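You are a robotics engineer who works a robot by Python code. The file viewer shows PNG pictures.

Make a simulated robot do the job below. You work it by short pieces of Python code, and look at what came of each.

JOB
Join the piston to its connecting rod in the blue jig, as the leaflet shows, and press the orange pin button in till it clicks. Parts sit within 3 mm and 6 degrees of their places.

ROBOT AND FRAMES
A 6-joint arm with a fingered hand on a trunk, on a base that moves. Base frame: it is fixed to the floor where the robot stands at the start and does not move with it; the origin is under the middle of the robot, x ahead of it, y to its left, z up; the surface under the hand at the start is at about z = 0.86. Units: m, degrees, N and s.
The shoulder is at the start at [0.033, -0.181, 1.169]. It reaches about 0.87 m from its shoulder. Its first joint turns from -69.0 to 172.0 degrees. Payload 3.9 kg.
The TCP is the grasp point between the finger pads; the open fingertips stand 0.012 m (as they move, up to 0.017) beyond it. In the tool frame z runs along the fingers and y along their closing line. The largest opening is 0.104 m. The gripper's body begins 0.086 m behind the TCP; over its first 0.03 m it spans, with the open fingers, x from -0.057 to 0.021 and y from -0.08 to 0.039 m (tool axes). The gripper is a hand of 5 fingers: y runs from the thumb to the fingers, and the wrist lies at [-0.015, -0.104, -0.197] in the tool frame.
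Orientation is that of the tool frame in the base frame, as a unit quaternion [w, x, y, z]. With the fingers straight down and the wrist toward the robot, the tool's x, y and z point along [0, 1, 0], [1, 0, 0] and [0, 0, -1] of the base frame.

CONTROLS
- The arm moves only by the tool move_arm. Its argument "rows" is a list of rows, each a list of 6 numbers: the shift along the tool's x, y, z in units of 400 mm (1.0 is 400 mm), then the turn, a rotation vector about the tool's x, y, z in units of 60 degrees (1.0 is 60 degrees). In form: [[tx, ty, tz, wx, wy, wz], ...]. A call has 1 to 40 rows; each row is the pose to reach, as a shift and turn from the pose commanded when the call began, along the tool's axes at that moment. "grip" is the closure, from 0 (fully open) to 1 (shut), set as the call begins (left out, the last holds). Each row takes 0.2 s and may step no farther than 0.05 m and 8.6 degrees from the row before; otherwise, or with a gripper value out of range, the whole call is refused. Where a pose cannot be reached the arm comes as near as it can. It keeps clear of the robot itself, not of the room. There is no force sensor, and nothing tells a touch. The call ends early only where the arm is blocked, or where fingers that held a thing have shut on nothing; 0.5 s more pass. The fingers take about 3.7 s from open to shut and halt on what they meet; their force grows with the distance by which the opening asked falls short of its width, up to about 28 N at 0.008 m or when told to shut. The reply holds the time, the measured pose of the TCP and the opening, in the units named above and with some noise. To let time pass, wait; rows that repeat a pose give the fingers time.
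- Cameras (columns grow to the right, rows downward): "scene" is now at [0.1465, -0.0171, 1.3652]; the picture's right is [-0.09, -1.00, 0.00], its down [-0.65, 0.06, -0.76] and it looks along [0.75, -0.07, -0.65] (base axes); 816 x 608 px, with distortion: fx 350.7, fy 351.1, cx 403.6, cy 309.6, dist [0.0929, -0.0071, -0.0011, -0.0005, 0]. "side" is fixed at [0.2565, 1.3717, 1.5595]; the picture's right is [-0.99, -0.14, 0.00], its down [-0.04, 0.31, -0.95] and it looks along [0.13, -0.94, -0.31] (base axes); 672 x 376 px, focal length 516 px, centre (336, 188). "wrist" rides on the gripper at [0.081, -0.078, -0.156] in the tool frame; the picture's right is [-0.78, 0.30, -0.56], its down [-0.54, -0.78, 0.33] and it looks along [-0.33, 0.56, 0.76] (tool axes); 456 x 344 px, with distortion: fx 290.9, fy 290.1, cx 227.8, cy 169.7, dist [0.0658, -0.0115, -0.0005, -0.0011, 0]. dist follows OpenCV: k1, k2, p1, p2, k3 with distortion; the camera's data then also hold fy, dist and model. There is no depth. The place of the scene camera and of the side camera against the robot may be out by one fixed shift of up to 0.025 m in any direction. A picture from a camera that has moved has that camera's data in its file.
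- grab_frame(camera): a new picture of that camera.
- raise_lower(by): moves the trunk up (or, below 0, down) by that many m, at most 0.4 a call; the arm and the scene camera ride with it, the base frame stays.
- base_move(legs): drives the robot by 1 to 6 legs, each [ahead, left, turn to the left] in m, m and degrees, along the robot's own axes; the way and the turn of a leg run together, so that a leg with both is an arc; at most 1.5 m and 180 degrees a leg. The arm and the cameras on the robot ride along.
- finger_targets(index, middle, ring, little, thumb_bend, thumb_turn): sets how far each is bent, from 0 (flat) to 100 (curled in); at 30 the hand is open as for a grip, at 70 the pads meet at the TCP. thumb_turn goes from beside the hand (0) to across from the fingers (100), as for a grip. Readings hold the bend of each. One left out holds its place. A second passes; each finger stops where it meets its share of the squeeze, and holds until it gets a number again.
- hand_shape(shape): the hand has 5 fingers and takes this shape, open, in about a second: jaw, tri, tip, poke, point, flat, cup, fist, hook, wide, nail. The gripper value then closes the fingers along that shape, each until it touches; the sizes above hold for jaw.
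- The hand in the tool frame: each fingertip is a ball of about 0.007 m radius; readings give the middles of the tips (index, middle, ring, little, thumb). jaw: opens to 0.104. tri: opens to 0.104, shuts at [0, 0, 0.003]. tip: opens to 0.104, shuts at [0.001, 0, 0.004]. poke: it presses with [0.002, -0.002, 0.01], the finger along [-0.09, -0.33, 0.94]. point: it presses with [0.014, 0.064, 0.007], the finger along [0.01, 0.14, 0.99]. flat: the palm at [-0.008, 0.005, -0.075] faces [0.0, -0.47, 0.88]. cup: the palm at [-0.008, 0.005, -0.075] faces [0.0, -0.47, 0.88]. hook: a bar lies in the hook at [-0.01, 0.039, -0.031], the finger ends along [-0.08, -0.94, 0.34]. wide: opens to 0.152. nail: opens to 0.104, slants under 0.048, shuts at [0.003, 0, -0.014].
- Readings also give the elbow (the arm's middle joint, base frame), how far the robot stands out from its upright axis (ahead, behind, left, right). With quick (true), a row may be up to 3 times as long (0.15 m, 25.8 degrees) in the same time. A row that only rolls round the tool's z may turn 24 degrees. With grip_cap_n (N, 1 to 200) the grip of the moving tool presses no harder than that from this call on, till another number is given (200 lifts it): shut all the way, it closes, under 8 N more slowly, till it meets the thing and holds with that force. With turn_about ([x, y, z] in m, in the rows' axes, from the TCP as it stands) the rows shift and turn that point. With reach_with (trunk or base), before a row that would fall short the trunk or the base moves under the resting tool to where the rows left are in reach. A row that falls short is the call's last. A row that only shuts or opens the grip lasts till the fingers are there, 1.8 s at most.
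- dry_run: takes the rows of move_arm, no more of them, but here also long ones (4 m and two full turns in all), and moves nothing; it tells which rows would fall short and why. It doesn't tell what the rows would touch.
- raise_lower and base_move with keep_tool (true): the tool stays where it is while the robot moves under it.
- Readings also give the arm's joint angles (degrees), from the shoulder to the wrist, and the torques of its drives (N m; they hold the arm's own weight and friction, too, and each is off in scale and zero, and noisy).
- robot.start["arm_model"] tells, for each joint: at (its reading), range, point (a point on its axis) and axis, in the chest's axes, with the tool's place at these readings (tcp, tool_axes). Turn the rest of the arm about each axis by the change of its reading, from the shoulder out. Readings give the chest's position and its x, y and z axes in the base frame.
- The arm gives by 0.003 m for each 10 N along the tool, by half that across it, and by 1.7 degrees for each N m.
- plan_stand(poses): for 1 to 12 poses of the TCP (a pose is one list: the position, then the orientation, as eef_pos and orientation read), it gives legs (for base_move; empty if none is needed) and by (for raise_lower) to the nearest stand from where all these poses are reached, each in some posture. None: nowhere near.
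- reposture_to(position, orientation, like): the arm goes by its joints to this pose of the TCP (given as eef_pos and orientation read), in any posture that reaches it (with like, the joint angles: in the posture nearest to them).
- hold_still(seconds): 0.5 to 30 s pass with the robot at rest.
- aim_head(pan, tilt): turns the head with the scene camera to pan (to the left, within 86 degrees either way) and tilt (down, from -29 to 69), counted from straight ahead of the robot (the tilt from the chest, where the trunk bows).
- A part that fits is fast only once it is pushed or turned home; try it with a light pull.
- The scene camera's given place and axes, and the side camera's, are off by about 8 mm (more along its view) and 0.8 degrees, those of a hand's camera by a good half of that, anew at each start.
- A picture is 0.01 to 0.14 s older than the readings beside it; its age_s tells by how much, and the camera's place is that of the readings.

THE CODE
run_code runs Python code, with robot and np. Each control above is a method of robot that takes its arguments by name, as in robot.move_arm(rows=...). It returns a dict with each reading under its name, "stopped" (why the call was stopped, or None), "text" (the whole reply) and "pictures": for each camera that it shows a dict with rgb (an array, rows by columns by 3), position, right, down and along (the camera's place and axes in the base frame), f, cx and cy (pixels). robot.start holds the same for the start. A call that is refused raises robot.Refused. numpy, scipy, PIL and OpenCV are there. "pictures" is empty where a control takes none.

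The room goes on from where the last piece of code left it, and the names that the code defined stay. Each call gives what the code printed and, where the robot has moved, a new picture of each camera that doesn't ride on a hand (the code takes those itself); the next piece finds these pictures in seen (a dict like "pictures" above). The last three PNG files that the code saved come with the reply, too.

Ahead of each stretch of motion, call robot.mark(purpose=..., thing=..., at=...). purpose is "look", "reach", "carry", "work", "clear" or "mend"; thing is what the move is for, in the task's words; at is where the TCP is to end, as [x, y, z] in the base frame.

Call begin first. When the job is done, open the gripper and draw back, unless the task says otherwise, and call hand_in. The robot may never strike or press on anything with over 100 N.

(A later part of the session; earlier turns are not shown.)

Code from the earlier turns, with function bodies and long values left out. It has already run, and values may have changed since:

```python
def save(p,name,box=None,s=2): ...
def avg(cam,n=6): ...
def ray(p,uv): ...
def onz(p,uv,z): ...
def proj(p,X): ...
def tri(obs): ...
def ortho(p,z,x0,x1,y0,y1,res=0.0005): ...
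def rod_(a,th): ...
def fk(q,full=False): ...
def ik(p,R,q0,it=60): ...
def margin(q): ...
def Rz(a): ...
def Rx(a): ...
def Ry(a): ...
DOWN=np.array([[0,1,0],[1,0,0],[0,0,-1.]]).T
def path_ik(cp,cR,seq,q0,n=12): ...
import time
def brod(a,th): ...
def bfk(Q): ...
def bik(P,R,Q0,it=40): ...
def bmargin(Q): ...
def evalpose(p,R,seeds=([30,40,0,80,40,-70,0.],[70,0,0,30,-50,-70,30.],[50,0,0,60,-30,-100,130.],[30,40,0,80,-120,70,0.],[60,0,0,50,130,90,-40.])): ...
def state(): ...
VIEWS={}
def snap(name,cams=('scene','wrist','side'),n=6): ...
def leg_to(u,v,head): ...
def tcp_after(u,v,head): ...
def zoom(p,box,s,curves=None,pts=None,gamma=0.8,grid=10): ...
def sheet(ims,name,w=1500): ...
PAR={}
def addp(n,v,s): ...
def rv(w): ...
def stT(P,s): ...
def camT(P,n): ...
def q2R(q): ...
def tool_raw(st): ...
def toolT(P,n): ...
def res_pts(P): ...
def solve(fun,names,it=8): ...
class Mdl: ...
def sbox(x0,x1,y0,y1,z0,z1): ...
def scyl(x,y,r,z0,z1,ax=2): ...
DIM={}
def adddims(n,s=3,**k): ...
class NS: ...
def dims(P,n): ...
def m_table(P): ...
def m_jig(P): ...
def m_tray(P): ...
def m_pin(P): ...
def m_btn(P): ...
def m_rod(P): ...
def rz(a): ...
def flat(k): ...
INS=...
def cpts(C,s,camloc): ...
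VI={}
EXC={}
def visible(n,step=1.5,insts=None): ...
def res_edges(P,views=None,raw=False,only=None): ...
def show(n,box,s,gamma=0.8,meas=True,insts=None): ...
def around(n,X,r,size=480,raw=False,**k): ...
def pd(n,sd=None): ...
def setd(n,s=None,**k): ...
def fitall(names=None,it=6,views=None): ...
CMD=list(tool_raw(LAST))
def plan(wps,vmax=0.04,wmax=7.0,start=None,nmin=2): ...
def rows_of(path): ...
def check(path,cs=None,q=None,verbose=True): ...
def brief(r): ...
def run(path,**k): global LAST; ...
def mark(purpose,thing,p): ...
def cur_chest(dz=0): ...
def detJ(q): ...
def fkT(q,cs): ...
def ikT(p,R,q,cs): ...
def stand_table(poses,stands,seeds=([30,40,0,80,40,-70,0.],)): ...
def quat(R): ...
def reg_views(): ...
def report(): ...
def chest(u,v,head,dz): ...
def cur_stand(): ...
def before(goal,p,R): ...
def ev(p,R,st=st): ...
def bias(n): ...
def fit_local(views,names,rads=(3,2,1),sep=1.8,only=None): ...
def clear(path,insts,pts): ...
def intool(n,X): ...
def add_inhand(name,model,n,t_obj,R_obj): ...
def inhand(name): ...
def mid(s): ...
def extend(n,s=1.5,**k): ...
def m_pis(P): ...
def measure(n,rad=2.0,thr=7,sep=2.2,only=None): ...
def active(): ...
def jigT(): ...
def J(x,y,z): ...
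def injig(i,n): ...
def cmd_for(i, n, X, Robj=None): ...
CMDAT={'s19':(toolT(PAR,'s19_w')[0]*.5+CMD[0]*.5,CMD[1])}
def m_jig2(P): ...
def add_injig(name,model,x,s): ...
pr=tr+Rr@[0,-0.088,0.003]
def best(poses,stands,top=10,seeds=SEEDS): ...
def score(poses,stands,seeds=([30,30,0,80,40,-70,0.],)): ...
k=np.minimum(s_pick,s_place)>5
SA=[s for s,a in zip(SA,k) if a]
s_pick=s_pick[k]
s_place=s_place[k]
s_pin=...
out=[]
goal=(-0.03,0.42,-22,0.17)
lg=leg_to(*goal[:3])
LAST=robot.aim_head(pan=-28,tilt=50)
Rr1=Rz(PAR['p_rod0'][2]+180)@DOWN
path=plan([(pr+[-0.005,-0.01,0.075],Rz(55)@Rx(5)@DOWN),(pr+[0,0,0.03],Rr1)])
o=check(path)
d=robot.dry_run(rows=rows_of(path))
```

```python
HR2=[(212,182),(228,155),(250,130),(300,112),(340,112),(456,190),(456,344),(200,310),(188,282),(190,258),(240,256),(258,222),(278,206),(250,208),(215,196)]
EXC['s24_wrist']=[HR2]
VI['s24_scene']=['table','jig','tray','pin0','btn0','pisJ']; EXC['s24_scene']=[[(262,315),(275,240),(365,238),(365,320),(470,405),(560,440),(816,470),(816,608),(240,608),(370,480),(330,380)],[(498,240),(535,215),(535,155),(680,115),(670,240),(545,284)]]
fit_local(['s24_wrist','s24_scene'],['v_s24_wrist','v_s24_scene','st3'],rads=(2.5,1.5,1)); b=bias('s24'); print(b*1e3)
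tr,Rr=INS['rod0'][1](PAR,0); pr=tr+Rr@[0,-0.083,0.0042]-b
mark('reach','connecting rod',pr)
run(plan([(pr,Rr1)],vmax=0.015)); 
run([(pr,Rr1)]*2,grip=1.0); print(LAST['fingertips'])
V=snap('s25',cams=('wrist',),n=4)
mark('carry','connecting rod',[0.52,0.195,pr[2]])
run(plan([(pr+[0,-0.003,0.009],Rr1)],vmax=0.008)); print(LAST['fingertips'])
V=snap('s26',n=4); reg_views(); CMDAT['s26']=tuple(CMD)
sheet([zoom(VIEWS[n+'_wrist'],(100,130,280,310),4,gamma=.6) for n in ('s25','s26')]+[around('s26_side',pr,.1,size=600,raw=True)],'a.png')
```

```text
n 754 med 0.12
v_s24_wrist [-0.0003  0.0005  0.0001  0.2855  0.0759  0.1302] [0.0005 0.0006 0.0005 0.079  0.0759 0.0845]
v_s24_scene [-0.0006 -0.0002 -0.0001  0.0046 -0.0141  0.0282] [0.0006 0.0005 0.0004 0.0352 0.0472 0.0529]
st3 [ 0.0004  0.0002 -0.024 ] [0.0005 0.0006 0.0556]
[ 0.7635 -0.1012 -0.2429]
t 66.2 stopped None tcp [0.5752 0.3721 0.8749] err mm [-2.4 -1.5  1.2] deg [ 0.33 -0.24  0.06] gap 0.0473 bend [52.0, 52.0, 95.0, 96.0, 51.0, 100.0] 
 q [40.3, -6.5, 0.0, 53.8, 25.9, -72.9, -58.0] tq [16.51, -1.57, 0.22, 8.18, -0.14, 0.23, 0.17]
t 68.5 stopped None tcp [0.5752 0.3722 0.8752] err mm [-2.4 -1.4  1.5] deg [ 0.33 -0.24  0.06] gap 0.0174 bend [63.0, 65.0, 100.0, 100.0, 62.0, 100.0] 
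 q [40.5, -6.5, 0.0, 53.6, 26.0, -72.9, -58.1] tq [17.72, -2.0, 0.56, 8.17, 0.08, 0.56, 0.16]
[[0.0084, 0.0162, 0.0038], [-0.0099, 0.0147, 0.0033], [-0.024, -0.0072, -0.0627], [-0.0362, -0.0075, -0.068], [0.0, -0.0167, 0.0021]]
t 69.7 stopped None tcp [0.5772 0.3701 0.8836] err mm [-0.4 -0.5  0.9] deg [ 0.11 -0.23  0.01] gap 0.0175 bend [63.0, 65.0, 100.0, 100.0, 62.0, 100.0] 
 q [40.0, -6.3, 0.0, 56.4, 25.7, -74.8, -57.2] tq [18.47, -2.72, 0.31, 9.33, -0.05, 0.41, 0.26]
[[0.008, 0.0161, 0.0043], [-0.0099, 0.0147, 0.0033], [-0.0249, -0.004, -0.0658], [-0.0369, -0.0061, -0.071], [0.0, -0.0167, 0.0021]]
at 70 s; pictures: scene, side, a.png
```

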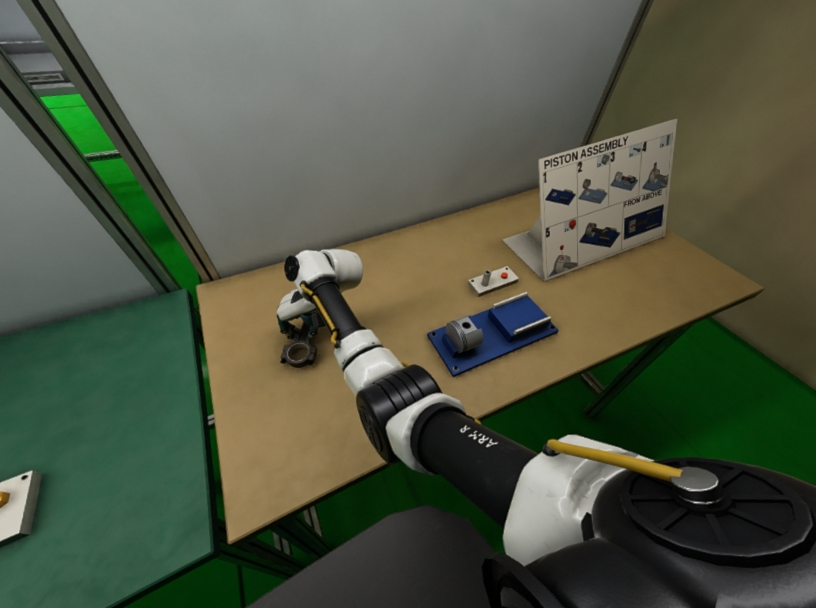

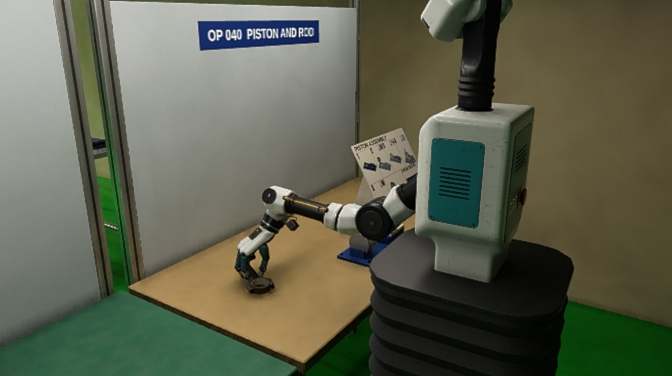

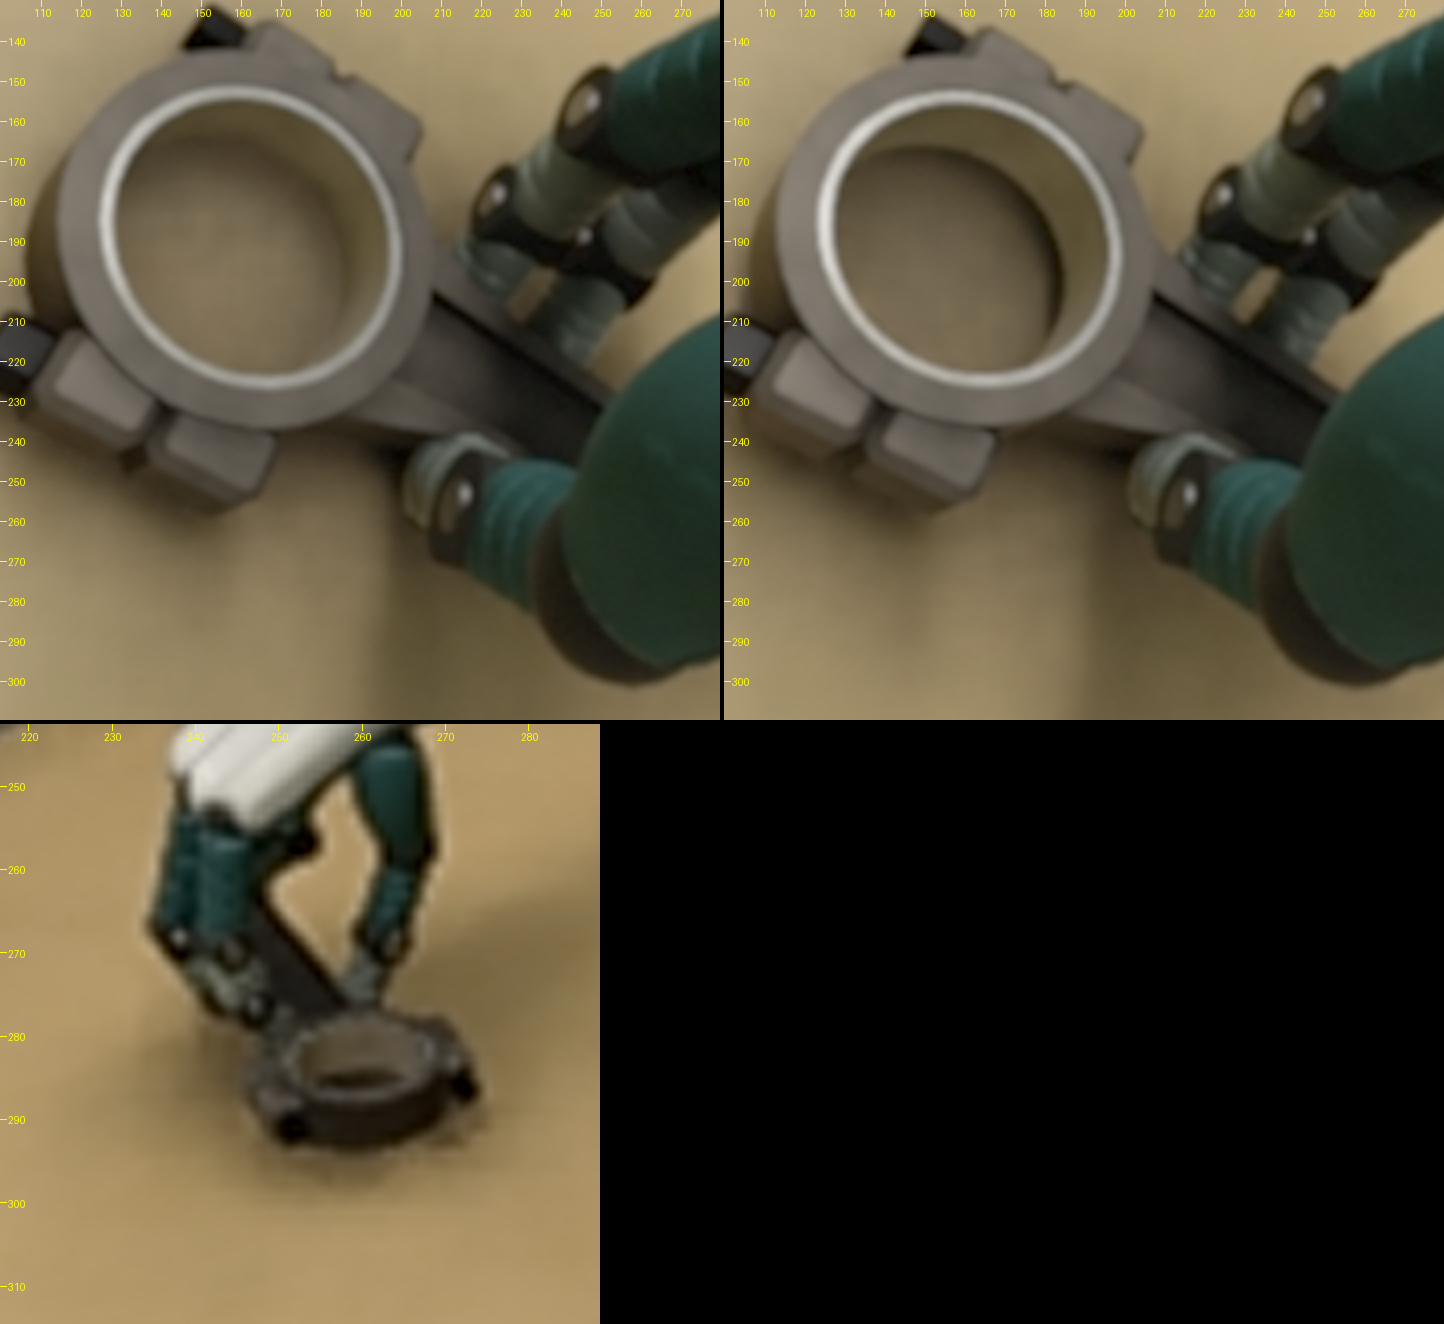

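```python
VI['s25_wrist']=['rod0','table']; HR3=[(210,190),(225,160),(250,130),(300,112),(340,112),(456,190),(456,344),(230,310),(198,262),(202,238),(240,238),(258,222),(250,222),(235,210),(222,203)]
EXC['s25_wrist']=[HR3]
print('raw',(toolT(PAR,'s25_w')[0]-pr)*1e3); fit_local(['s25_wrist'],['v_s25_wrist']); print('fit',(toolT(PAR,'s25_w')[0]-pr)*1e3)
Rr2=Rz(97)@DOWN; pr2=np.array([0.52,0.195,pr[2]+0.001])
path=plan([([0.56,0.32,pr[2]+0.014],Rz(72)@DOWN),(pr2+[0.002,0.008,0.011],Rz(96)@DOWN),(pr2,Rr2)],vmax=0.03,wmax=6); o=check(path)
d=robot.dry_run(rows=rows_of(path)); print(d['text'])
if o[:,7].min()>4 and o[:,8].max()<1 and d['text'].startswith('every'):
    mark('carry','connecting rod',pr2); run(path); print(LAST['fingertips'])
    V=snap('s27',cams=('wrist',),n=4)
    mark('clear','connecting rod',pr2); run([(pr2,Rr2)],grip=0.62)
    V=snap('s28'); reg_views(); CMDAT['s28']=tuple(CMD)
    sheet([zoom(VIEWS[n+'_wrist'],(100,130,280,310),4,gamma=.6) for n in ('s27','s28')],'a.png')
    print([(toolT(PAR,n+'_w')[0]-pr2)*1e3 for n in ('s27','s28')])
```

```text
raw [ 0.2555 -0.3755  0.6886]
n 125 med 0.21
v_s25_wrist [-0.0002  0.0003 -0.0002  0.2367 -0.0063  0.022 ] [0.0003 0.0002 0.0004 0.0655 0.0677 0.0878]
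fit [-0.0325  0.0522  0.7325]
9 rows; min margin 16.4 max err 0.01 elbow z min 110.8 max step 6.8 end [  47.   13.    0.   42.   45.  -97. -102.]
every row is in reach
fingertips at the last pose, as now bent (base frame): [[0.551, -0.024, 0.87], [0.567, -0.031, 0.871], [0.576, -0.053, 0.94], [0.587, -0.059, 0.945], [0.548, -0.058, 0.872]]
t 71.8 stopped None tcp [0.5186 0.194  0.8753] err mm [-1.4 -1.   0.6] deg [-0.03  0.11 -0.03] gap 0.0175 bend [64.0, 65.0, 100.0, 100.0, 62.0, 100.0] 
 q [46.1, 12.4, 0.0, 43.4, 44.8, -97.9, -100.7] tq [18.82, 2.67, 0.38, 7.48, 0.03, -0.17, 0.12]
[[0.008, 0.0161, 0.0043], [-0.0099, 0.0147, 0.0033], [-0.0249, -0.004, -0.0658], [-0.0369, -0.0061, -0.071], [-0.0007, -0.0169, 0.0017]]
t 73.3 stopped None tcp [0.5192 0.1938 0.8737] err mm [-0.8 -1.2 -1. ] deg [ 0.    0.   -0.03] gap 0.0412 bend [55.0, 55.0, 96.0, 97.0, 53.0, 100.0] 
 q [46.4, 12.4, 0.0, 42.6, 44.6, -97.5, -101.0] tq [17.34, 3.23, 0.23, 7.14, 0.04, -0.23, 0.17]
[array([-0.3743, -0.8058, -0.062 ]), array([-0.5573,  0.1431, -2.3907])]
at 73 s; pictures: scene, side, a.png
```

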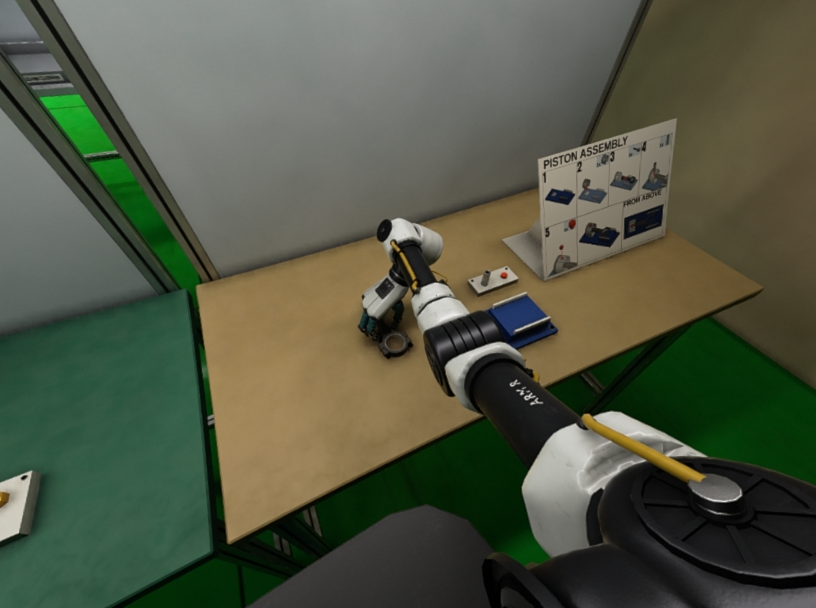

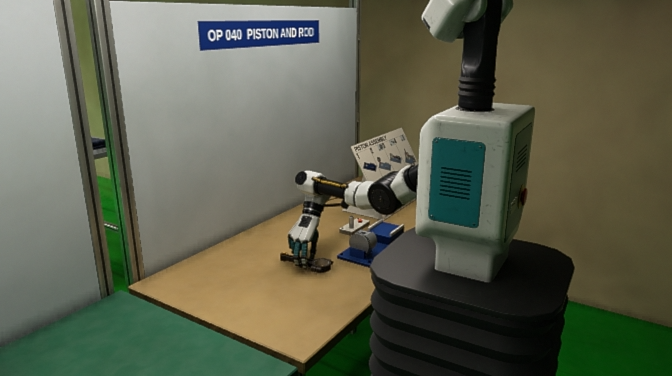

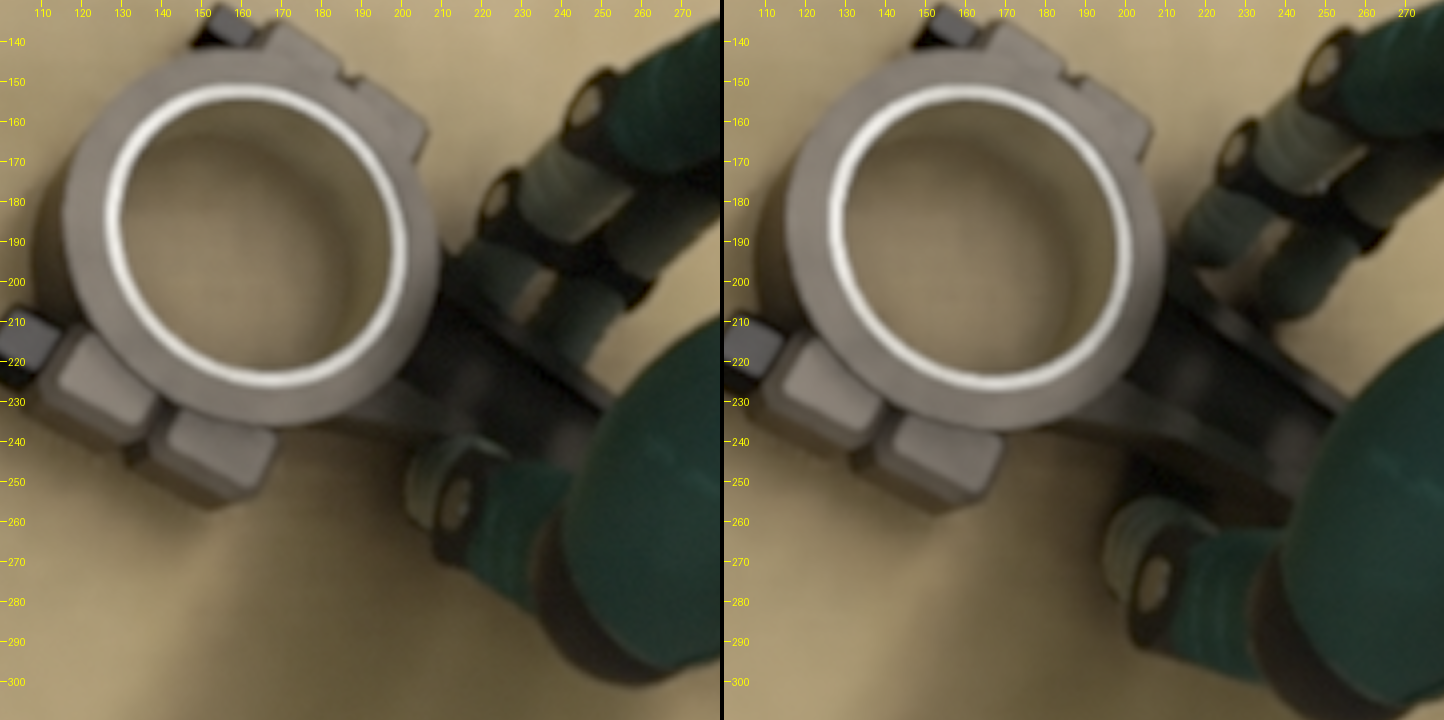

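```python
addp('p_rod1',[0.52+0.083*np.cos(np.radians(7)),0.195+0.083*np.sin(np.radians(7)),-83],[.01,.01,5])
INS['rod1']=('rod',lambda P,n:(np.r_[P['p_rod1'][:2],P['zt'][0]+dims(P,'rod').hb/1e3],rz(P['p_rod1'][2])))
Rr3=Rz(-83)@DOWN
path=plan([(pr2+[0,0,0.02],Rz(94)@DOWN),(pr2+[0,0,0.03],Rz(80)@DOWN),(pr2+[0,0,0.032],Rz(7)@DOWN),(pr2+[0,0,0.03],Rz(-66)@DOWN),(pr2+[0,0,0.018],Rr3)],vmax=0.02,wmax=8.3); o=check(path)
d=robot.dry_run(rows=rows_of(path)); print(d['text'])
if o[:,7].min()>4 and o[:,8].max()<1 and d['text'].startswith('every'):
    mark('reach','connecting rod',pr2); run(path); print(LAST['fingertips'])
    V=snap('s29'); reg_views(); CMDAT['s29']=tuple(CMD)
    VI['s29_wrist']=['rod1','jig','pisJ','tray','pin0','btn0']
    show('s29_wrist',(0,0,456,344),3).save('a.png')
else: print(o.round(0))
```

```text
25 rows; min margin 13.9 max err 0.01 elbow z min 103.4 max step 10.0 end [ 31.  -9.   0.  59. -45. -91.  90.]
every row is in reach
fingertips at the last pose, as now bent (base frame): [[0.554, -0.07, 0.888], [0.537, -0.065, 0.888], [0.531, -0.029, 0.949], [0.52, -0.023, 0.955], [0.561, -0.015, 0.889]]
t 78.7 stopped None tcp [0.5206 0.1938 0.8925] err mm [ 0.6 -1.2 -0.2] deg [0.11 0.03 0.19] gap 0.0412 bend [55.0, 55.0, 95.0, 96.0, 53.0, 100.0] 
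 q [31.2, -9.2, 0.0, 59.6, -44.9, -90.8, 89.5] tq [15.35, -1.65, 0.36, 7.22, -1.28, -0.17, 0.13]
[[0.0099, 0.0265, 0.0041], [-0.0086, 0.0272, 0.0046], [-0.0244, -0.0079, -0.0555], [-0.0365, -0.0079, -0.0622], [-0.0005, -0.028, 0.0031]]
at 79 s; pictures: scene, side, a.png
```

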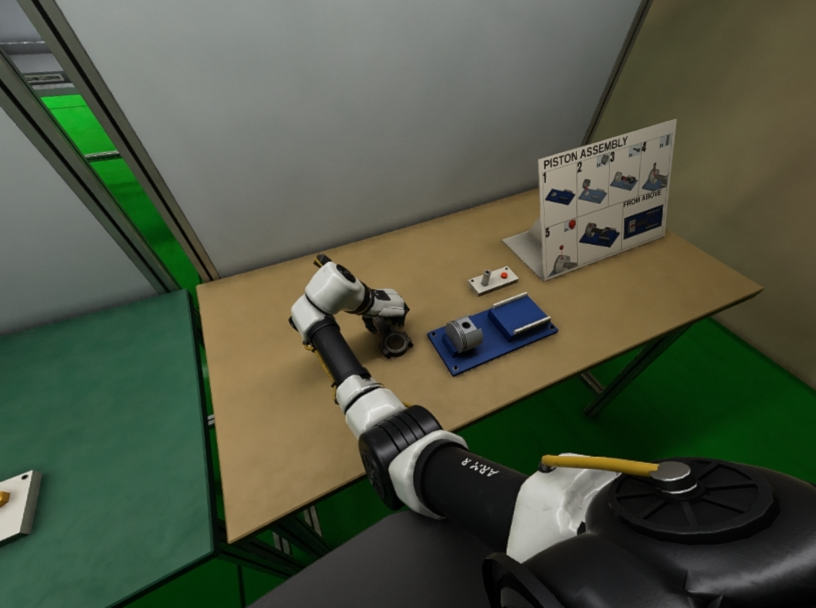

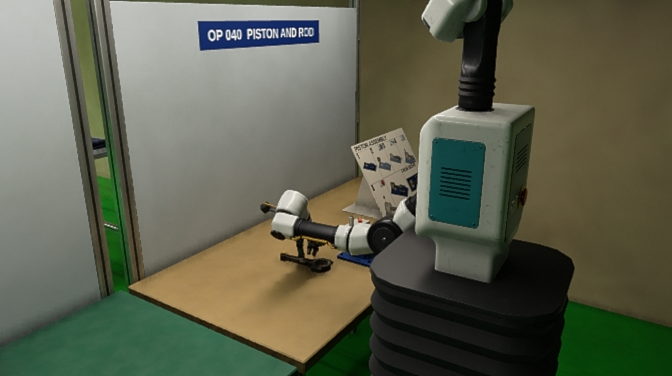

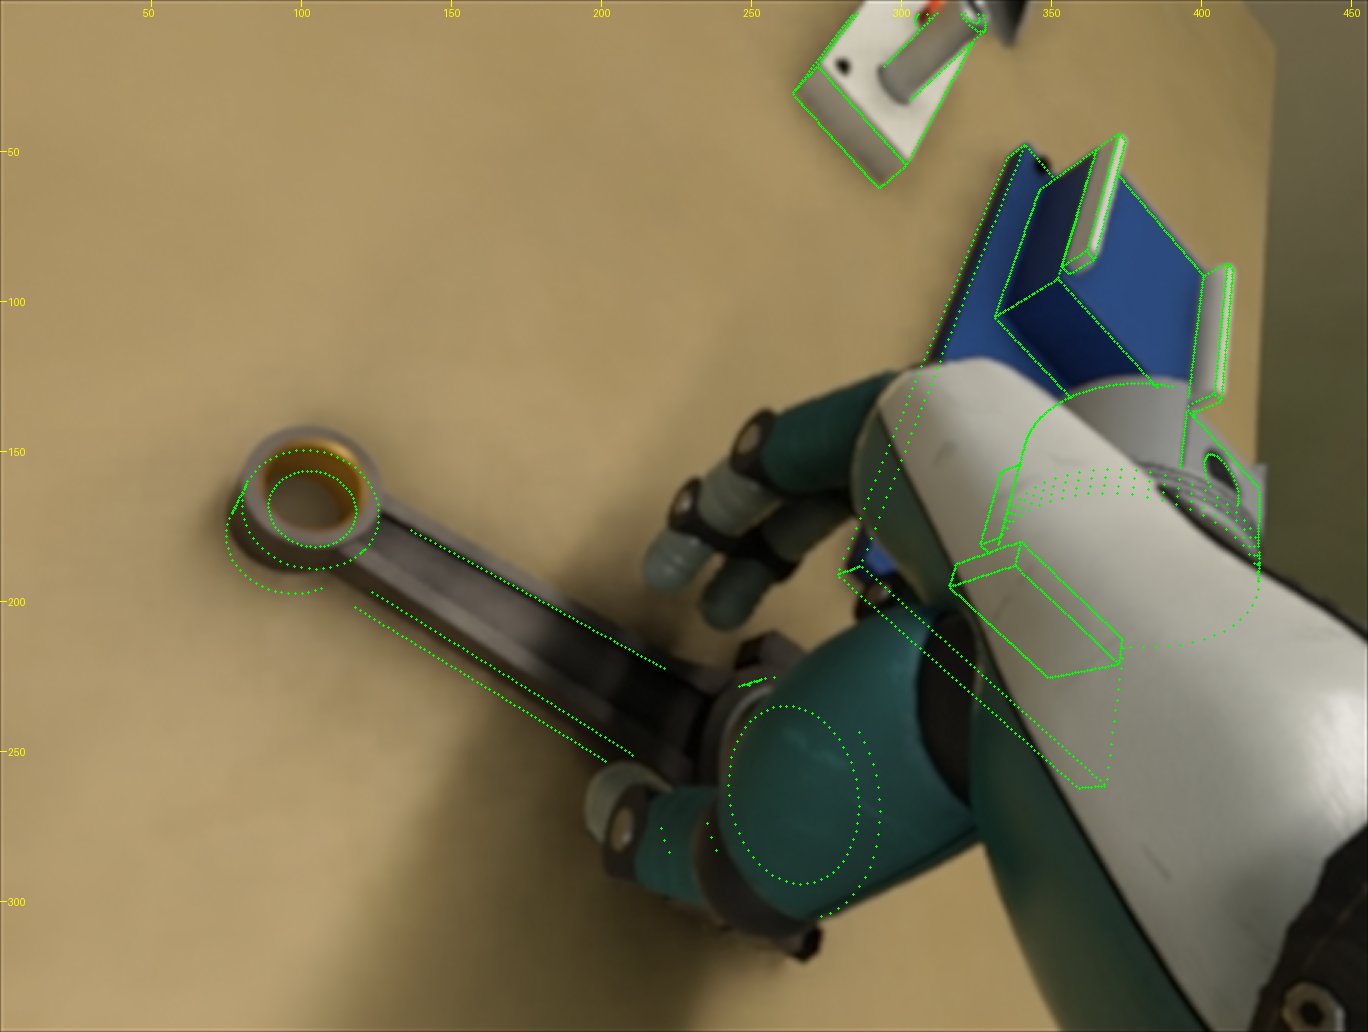

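```python
PAR['p_rod1']+=[0.002,-0.004,-2.3]
VI['s28_wrist']=['rod1']; EXC['s28_wrist']=[HR2]
EXC['s29_wrist']=[[(210,182),(228,155),(250,130),(300,116),(340,116),(400,160),(456,195),(456,344),(200,320),(190,282),(192,252),(240,250),(243,205),(215,200)],[(312,0),(350,0),(345,20),(325,20)]]
VI['s29_scene']=['table','jig','tray','pin0','btn0','pisJ','rod1']; EXC['s29_scene']=[[(285,320),(312,250),(365,265),(412,295),(412,328),(380,332),(350,325),(375,380),(470,435),(560,440),(816,470),(816,608),(240,608),(370,500)],EXC['s24_scene'][1]]
VI['s29_side']=['rod1','table']; EXC['s29_side']=[[(255,200),(300,185),(420,200),(420,270),(330,252),(300,256),(270,240)]]
fit_local(['s28_wrist','s29_wrist','s29_scene','s29_side'],['p_rod1','v_s28_wrist','v_s29_wrist','v_s29_scene'],rads=(4,3,2,1))
t=time.time()
for n in VI: measure(n,rad=1.2,sep=1.8)
sd=fitall(active(),it=4); print(time.time()-t)
for n in ('c_wrist','zt','p_rod1','p_jig','p_pisJ','v_s28_wrist','v_s29_wrist','st3','p_pin0','p_btn0'): print(n,PAR[n],sd[n])
for n in DIM: pd(n)
tr,Rr=INS['rod1'][1](PAR,0)
sheet([around('s29_wrist',tr,.025,size=740,raw=True,gamma=.6),around('s29_wrist',tr,.025,size=740,gamma=.6),around('s28_wrist',tr+Rr@[0,-.12,0],.055,size=600,gamma=.6),around('s29_side',tr+Rr@[0,-.07,0],.1,size=600,gamma=.6)],'a.png')
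```

```text
n 1580 med 0.16
p_rod1 [  0.6042   0.2032 -83.6533] [0.0002 0.0003 0.1225]
v_s28_wrist [ 0.0002  0.0004  0.0015 -0.0904  0.0124  0.0728] [0.0004 0.0004 0.0004 0.1068 0.1058 0.114 ]
v_s29_wrist [-0.0009  0.002   0.0008  0.0249  0.1048 -0.0948] [0.0003 0.0004 0.0003 0.0543 0.0492 0.0459]
v_s29_scene [-0.0005 -0.0003 -0.0001  0.0032 -0.0177  0.0322] [0.0005 0.0005 0.0002 0.0316 0.0332 0.0283]
36.66904377937317
c_wrist [ 0.0035 -0.0027 -0.0051 -0.0153 -0.3806 -0.0391] [0.0003 0.0003 0.0003 0.0462 0.0453 0.0489]
zt [0.8596] [0.0004]
p_rod1 [  0.6043   0.2031 -83.683 ] [0.0007 0.0007 0.1464]
p_jig [ 0.4092  0.0488 -0.1596] [0.0006 0.0006 0.0638]
p_pisJ [-0.0091  0.2658 51.3771 -0.0916 -0.208   0.0107] [0.1686 0.1874 0.2026 0.1813 0.1724 0.1627]
v_s28_wrist [ 0.0005  0.0006 -0.0001 -0.0947  0.0259  0.0643] [0.0005 0.0005 0.0005 0.1078 0.1076 0.1122]
v_s29_wrist [-0.0006  0.0014  0.0008 -0.0132  0.0101 -0.021 ] [0.0005 0.0005 0.0005 0.068  0.0642 0.065 ]
st3 [ 0.0003  0.0006 -0.0089] [0.0007 0.0007 0.0524]
p_pin0 [ 0.5451 -0.1018  0.9158] [0.0006 0.0006 0.0004]
p_btn0 [ 0.5447 -0.1617  0.8824] [0.0007 0.0007 0.0005]
table {'w': 609.0}
jig {'hw': 61.4, 'y0': -225.1, 'y1': 59.8, 'h': 10.4, 'sx': 50.7, 'sy0': -214.5, 'sy1': 49.3, 'sh': 11.8, 'kw': 18.4, 'ky0': -24.4, 'ky1': 13.8, 'kh': 20.7, 'kr': 10.0, 'bw': 44.3, 'by0': -204.6, 'by1': -96.4, 'bh': 40.1, 'ry1': -105.4, 'ri': 39.6, 'rh': 51.2, 'pw': 26.0, 'py0': 29.6, 'py1': 40.0, 'ph': 36.3, 'sr': 6.8}
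tray {'x0': -25.0, 'x1': 25.8, 'y0': -91.0, 'y1': 33.6, 'h': 15.2, 'sx': 20.5, 'sy0': -83.5, 'sy1': 24.5, 'sr': 4.0, 'sh': 16.0}
pin {'r': 8.7, 'ri': 4.8}
btn {'r': 8.6, 'h': 6.5}
pis {'R': 35.8, 'Ri': 31.9, 'yc': 29.2, 'ys': -23.6, 'yb': -14.7, 'f': 29.8, 'g': 10.0, 'bw': 19.2, 'yr': 14.5, 'br': 8.9, 'bh': 4.6, 'hr': 8.8, 'g1': 24.8, 'g2': 21.2, 'g3': 17.7, 'Rc': 35.2, 'xl': 19.3, 'fl': 29.3, 'fs': 29.7, 'yct': 27.9}
rod {'L': 131.7, 'rs': 13.0, 'rsi': 8.5, 'hs': 9.4, 'rb': 28.8, 'rbi': 21.5, 'hb': 9.7, 'w0': 8.5, 'w1': 11.8, 'hk': 6.4}
at 79 s; pictures: a.png
```

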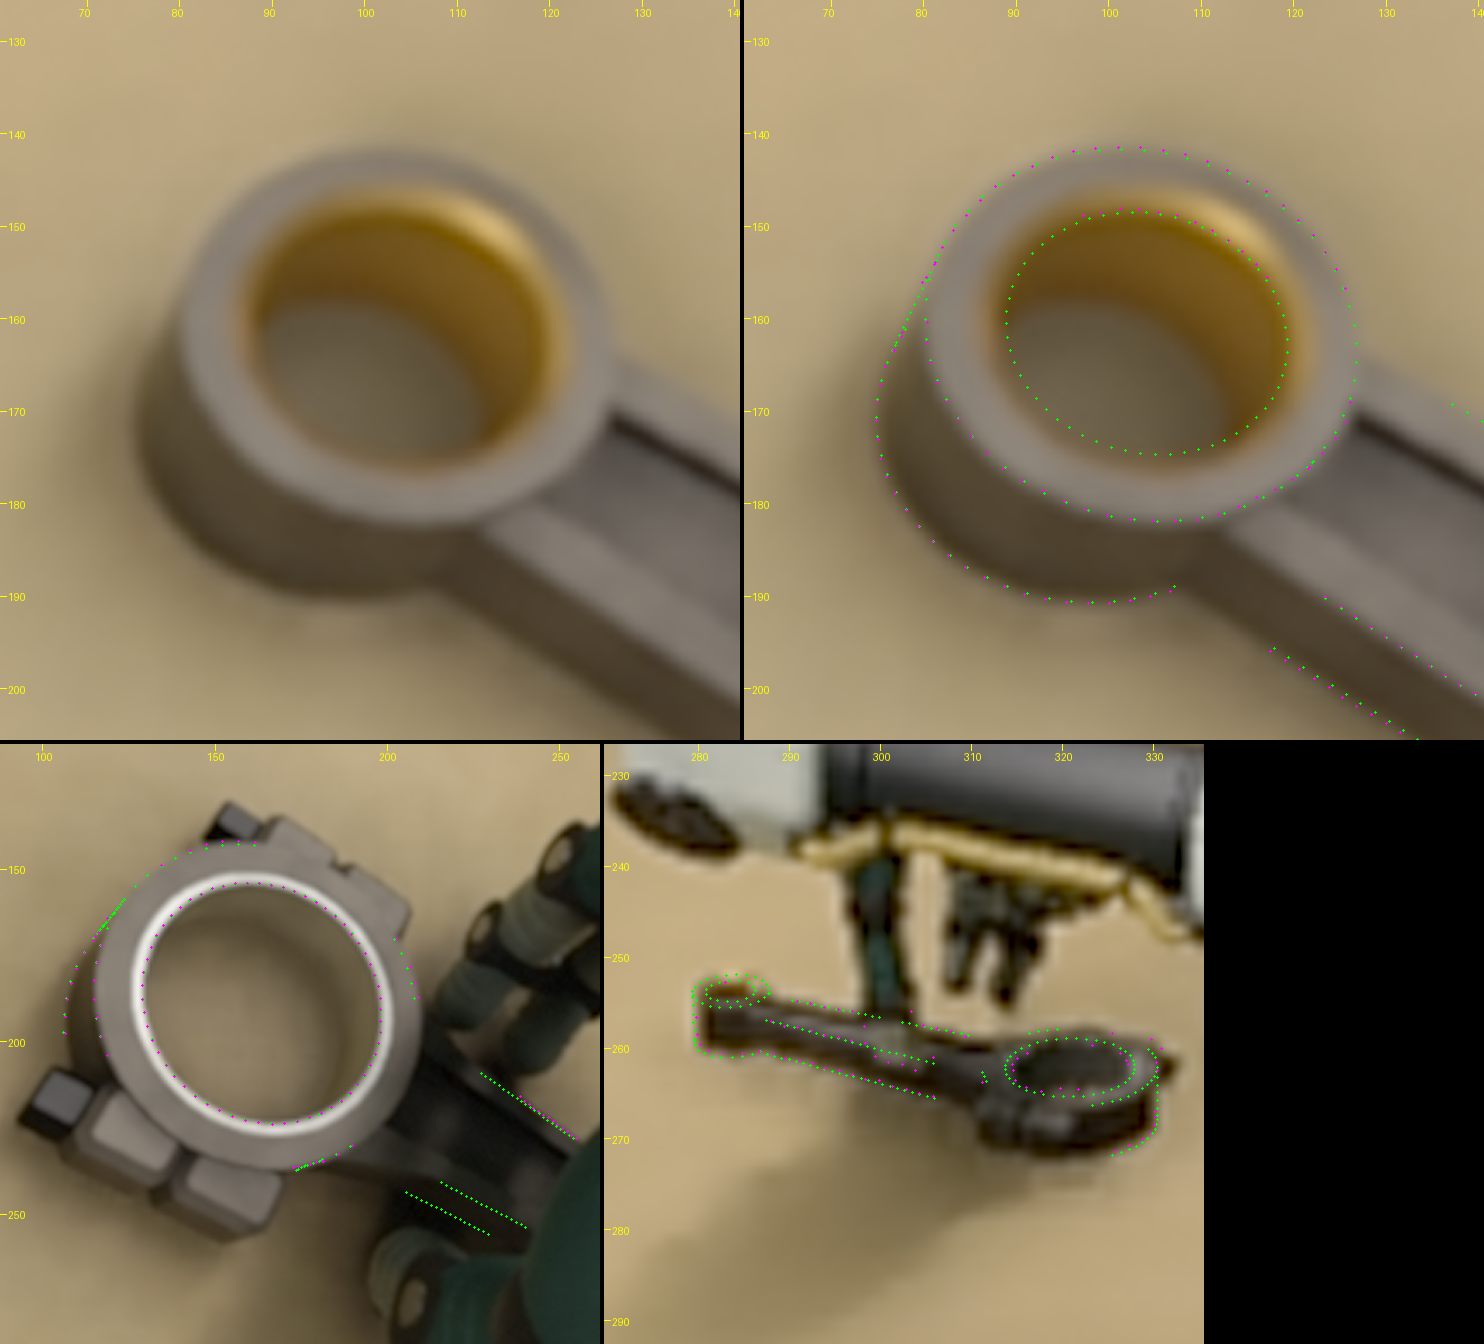

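```python
b=bias('s29'); print(b*1e3)
Rr3=Rz(PAR['p_rod1'][2])@DOWN; pr3=tr+Rr@[0,-0.084,0.0042]-b
mark('reach','connecting rod',pr3)
run(plan([(pr3,Rr3)],vmax=0.012))
V=snap('s30',cams=('wrist',),n=4)
run([(pr3,Rr3)]*2,grip=1.0); print(LAST['fingertips'])
V=snap('s31',cams=('wrist',),n=4)
mark('carry','connecting rod',J(0,-120,56))
run(plan([(pr3+[0,0,0.012],Rr3)],vmax=0.01)); print(LAST['fingertips'])
V=snap('s32',n=4); reg_views(); CMDAT['s32']=tuple(CMD)
sheet([zoom(VIEWS[n+'_wrist'],(70,110,270,270),3.6,gamma=.6) for n in ('s30','s31','s32')]+[around('s32_side',pr3,.12,size=576,raw=True)],'a.png')
add_inhand('rodA','rod','s31',tr,Rr)
HR4=[(210,190),(225,160),(250,130),(300,116),(340,116),(400,160),(456,195),(456,344),(230,310),(198,262),(202,236),(242,236),(252,215),(235,207),(222,203)]
VI['s32_wrist']=['rodA','jig','tray','pisJ']; EXC['s32_wrist']=[HR4,EXC['s29_wrist'][1]]; VI['s32_side']=['rodA']; EXC['s32_side']=[[(255,200),(300,185),(420,200),(420,270),(330,250),(308,250),(306,262),(297,262),(295,250),(270,240)]]
VI['s32_scene']=['jig','tray','pisJ','rodA','table']; EXC['s32_scene']=EXC['s29_scene']
fit_local(['s32_wrist','s32_side','s32_scene'],['h_rodA','v_s32_wrist','v_s32_scene'],rads=(4,3,2,1)); print(injig('rodA','s32'))
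```

```text
[ 1.04   -0.0745 -0.9443]
t 79.9 stopped None tcp [0.5189 0.1926 0.8749] err mm [-0.9 -1.3  0.5] deg [ 0.33  0.09 -0.05] gap 0.0412 bend [55.0, 55.0, 95.0, 96.0, 53.0, 100.0] 
 q [31.3, -8.7, 0.0, 55.9, -44.3, -88.8, 92.5] tq [15.74, -1.99, 0.53, 7.17, -1.45, -0.03, 0.15]
t 81.9 stopped None tcp [0.5189 0.193  0.8727] err mm [-0.8 -1.  -1.7] deg [ 0.22  0.06 -0.05] gap 0.0172 bend [64.0, 64.0, 99.0, 100.0, 61.0, 100.0] 
 q [31.2, -8.8, 0.0, 56.1, -44.4, -88.9, 92.5] tq [15.17, -1.85, 0.13, 7.47, -1.28, -0.3, 0.13]
[[0.009, 0.0154, 0.0041], [-0.0094, 0.0166, 0.0034], [-0.0251, -0.0076, -0.0619], [-0.036, -0.0066, -0.0668], [0.0006, -0.0173, 0.0032]]
t 82.9 stopped None tcp [0.5199 0.1924 0.8861] err mm [ 0.2 -1.5 -0.3] deg [ 0.22  0.06 -0.05] gap 0.0169 bend [64.0, 64.0, 100.0, 100.0, 61.0, 100.0] 
 q [31.2, -8.9, 0.0, 58.4, -44.5, -90.6, 90.9] tq [16.73, -2.04, 0.04, 8.37, -1.89, -0.06, 0.17]
[[0.009, 0.0154, 0.0041], [-0.0087, 0.0161, 0.0045], [-0.025, -0.0052, -0.0648], [-0.0369, -0.0061, -0.0697], [0.0006, -0.0173, 0.0032]]
n 1317 med 0.12
h_rodA [ 0.0841 -0.0009 -0.0007  0.6644  2.4788  0.2605] [0.0001 0.0002 0.0004 0.3979 0.2844 0.1767]
v_s32_wrist [ 0.0003  0.0006 -0.0001  0.0982 -0.0234  0.031 ] [0.0003 0.0003 0.0004 0.0522 0.0469 0.0499]
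v_s32_scene [-0.0004 -0.0002 -0.      0.0079  0.0158  0.0302] [0.0005 0.0005 0.0002 0.0315 0.0333 0.0285]
(array([193.98, 156.3 ,  26.67]), array([  2.55,  -1.29, -83.7 ]))
at 83 s; pictures: scene, side, a.png
```

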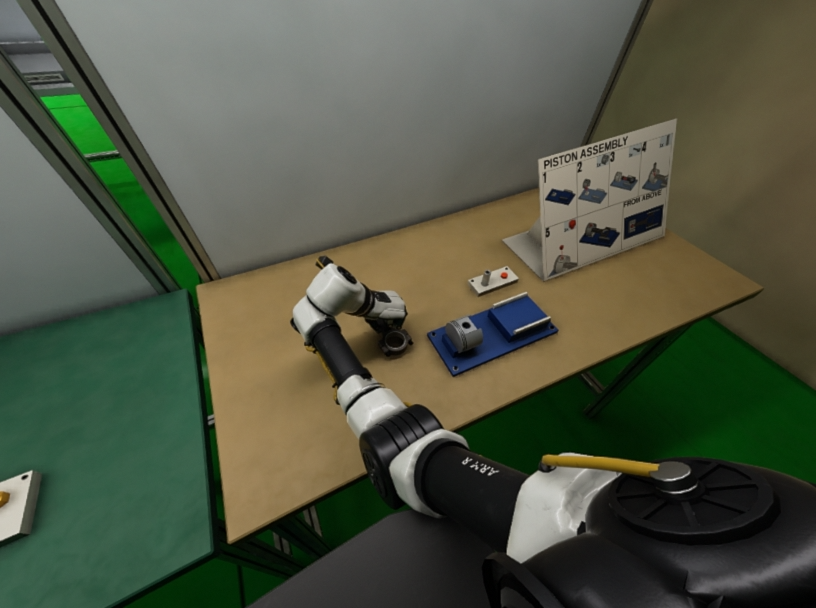

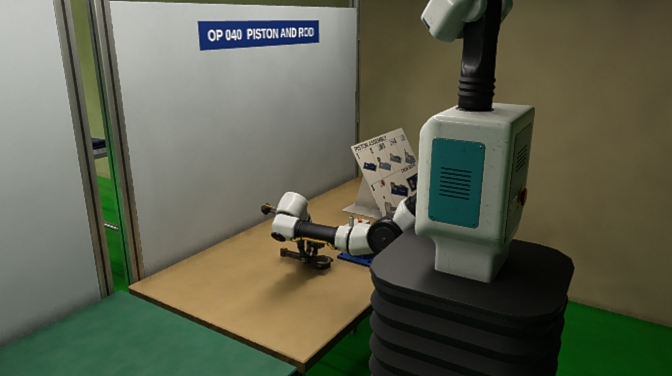

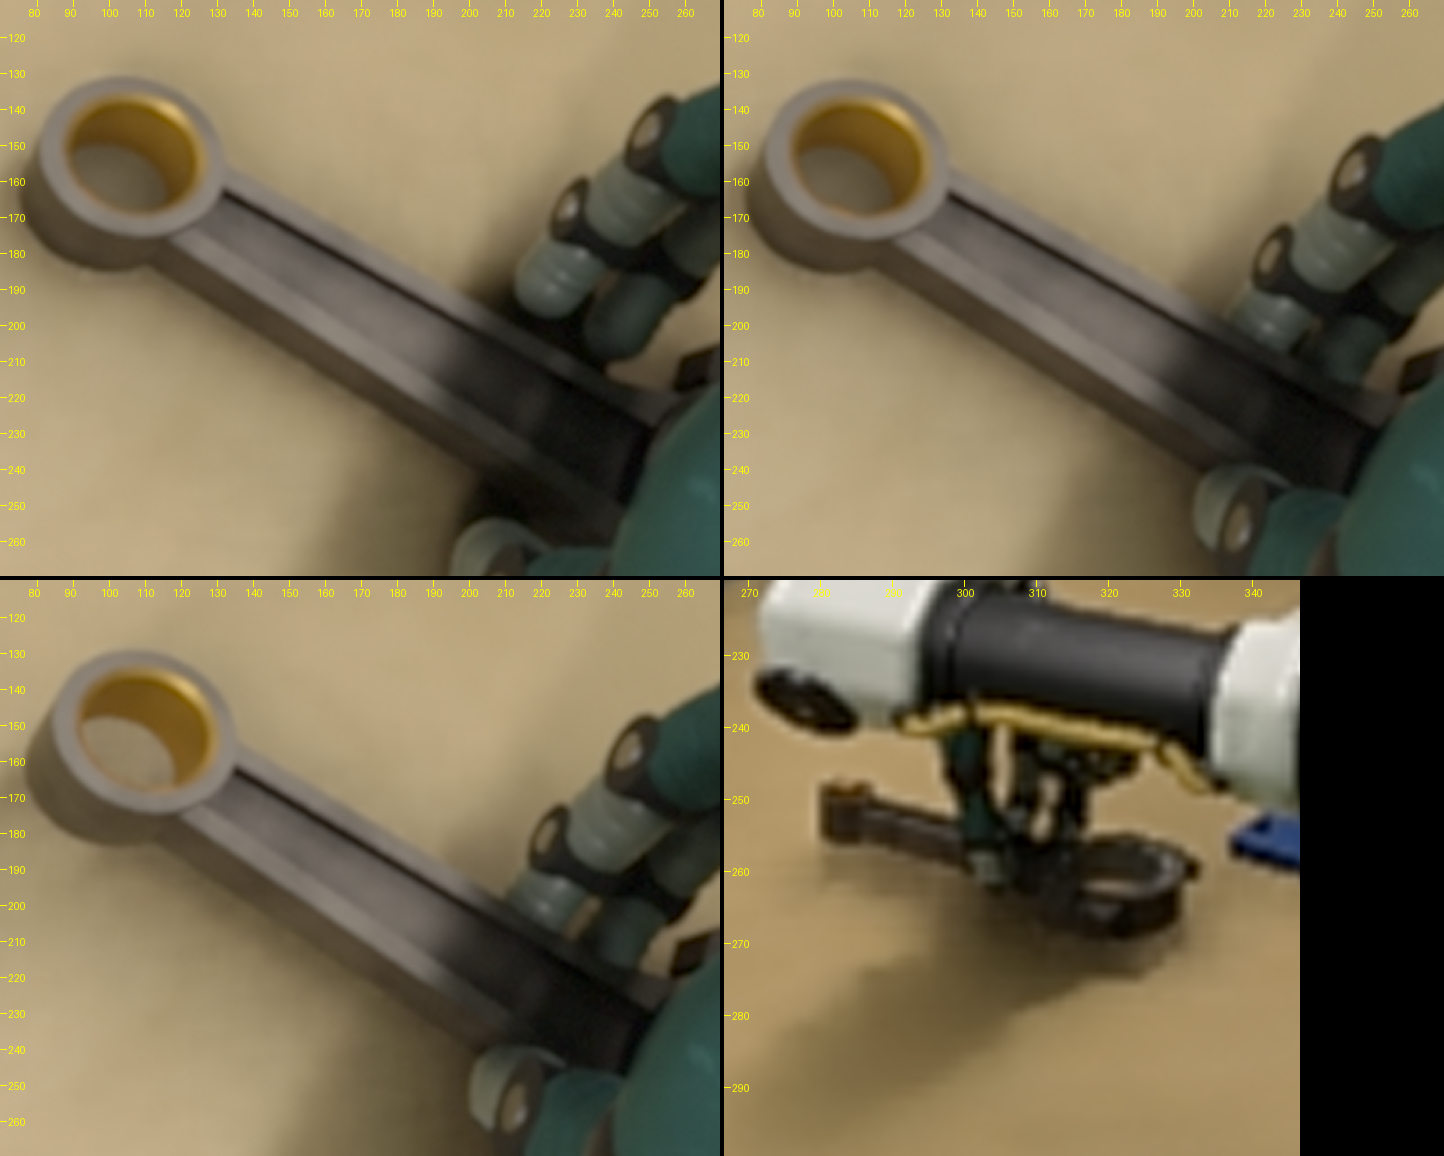

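```python
b=bias('s32'); hp,hR=inhand('rodA'); yaw_in=np.degrees(np.arctan2(*( DOWN@hR[:,1])[[1,0]]))-90; print(b*1e3,yaw_in)
Rr4=Rz(PAR['p_jig'][2]-yaw_in)@DOWN; ph=J(0,-43,0)-Rr4@hp-b; ph[2]=PAR['zt'][0]+0.073-b[2]; print(ph)
path=plan([(np.array([0.515,0.185,0.945]),Rz(-78)@DOWN),([0.49,0.12,0.987],Rz(-55)@DOWN),([0.44,0.0,0.99],Rz(-20)@DOWN),(ph+[0.002,0.002,0.04],Rr4),(ph,Rr4)],vmax=0.025,wmax=6); o=check(path)
rp=[hp+hR@np.array(x)/1e3 for x in [(0,0,-9),(0,12,-9),(0,-40,-7),(0,-80,-7),(0,-132,-10),(37,-115,-8),(-37,-115,-8),(37,-160,-8),(-37,-160,-8),(0,-160,-10)]]
cl=clear(path,['pisJ','jig','pin0'],rp)+8; print(cl)
d=robot.dry_run(rows=rows_of(path)); print(d['text'])
if o[:,7].min()>4 and o[:,8].max()<1 and d['text'].startswith('every') and cl.min()>3:
    mark('carry','connecting rod',ph-[0,0,0.019]); run(path); print(LAST['fingertips'])
    V=snap('s33'); reg_views(); CMDAT['s33']=tuple(CMD)
    add_inhand('rodB','rod','s33',*INS['rodA'][1](PAR,'s33_w'))
    for c in ('wrist','scene','side'): VI['s33_'+c]=['rodB','jig','tray','pisJ','pin0','table']
    show('s33_wrist',(0,0,456,344),3).save('a.png'); X=J(0,-80,50)
    sheet([around('s33_scene',X,.15,size=740),around('s33_side',X,.13,size=740)],'b.png')
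```

```text
[ 0.4361  0.2964 -0.8079] -0.3469153035307784
[ 0.4098 -0.0785  0.9334]
20 rows; min margin 14.1 max err 0.01 elbow z min 104.2 max step 13.2 end [-15.  64.   0.  97.  55. -42.  13.]
[41. 38. 50. 45. 24. 25. 26. 27. 27. 31. 31. 37. 37. 39. 38. 31. 25.  7.
 10.  8.]
every row is in reach
fingertips at the last pose, as now bent (base frame): [[0.356, -0.243, 0.928], [0.35, -0.259, 0.928], [0.324, -0.265, 0.997], [0.318, -0.276, 1.002], [0.323, -0.237, 0.93]]
t 87.3 stopped None tcp [ 0.4082 -0.0796  0.9315] err mm [-1.5 -1.1 -1.9] deg [ 0.19 -0.12  0.12] gap 0.016 bend [64.0, 64.0, 100.0, 100.0, 61.0, 100.0] 
 q [-15.5, 64.6, 0.0, 98.4, 53.5, -41.9, 15.1] tq [8.0, 16.23, 0.22, 4.43, -1.27, 1.09, 0.22]
[[0.0094, 0.0139, 0.0038], [-0.0107, 0.0155, 0.0035], [-0.025, -0.0052, -0.0648], [-0.0369, -0.0061, -0.0697], [0.0006, -0.0179, 0.0013]]
at 87 s; pictures: scene, side, a.png, b.png
```

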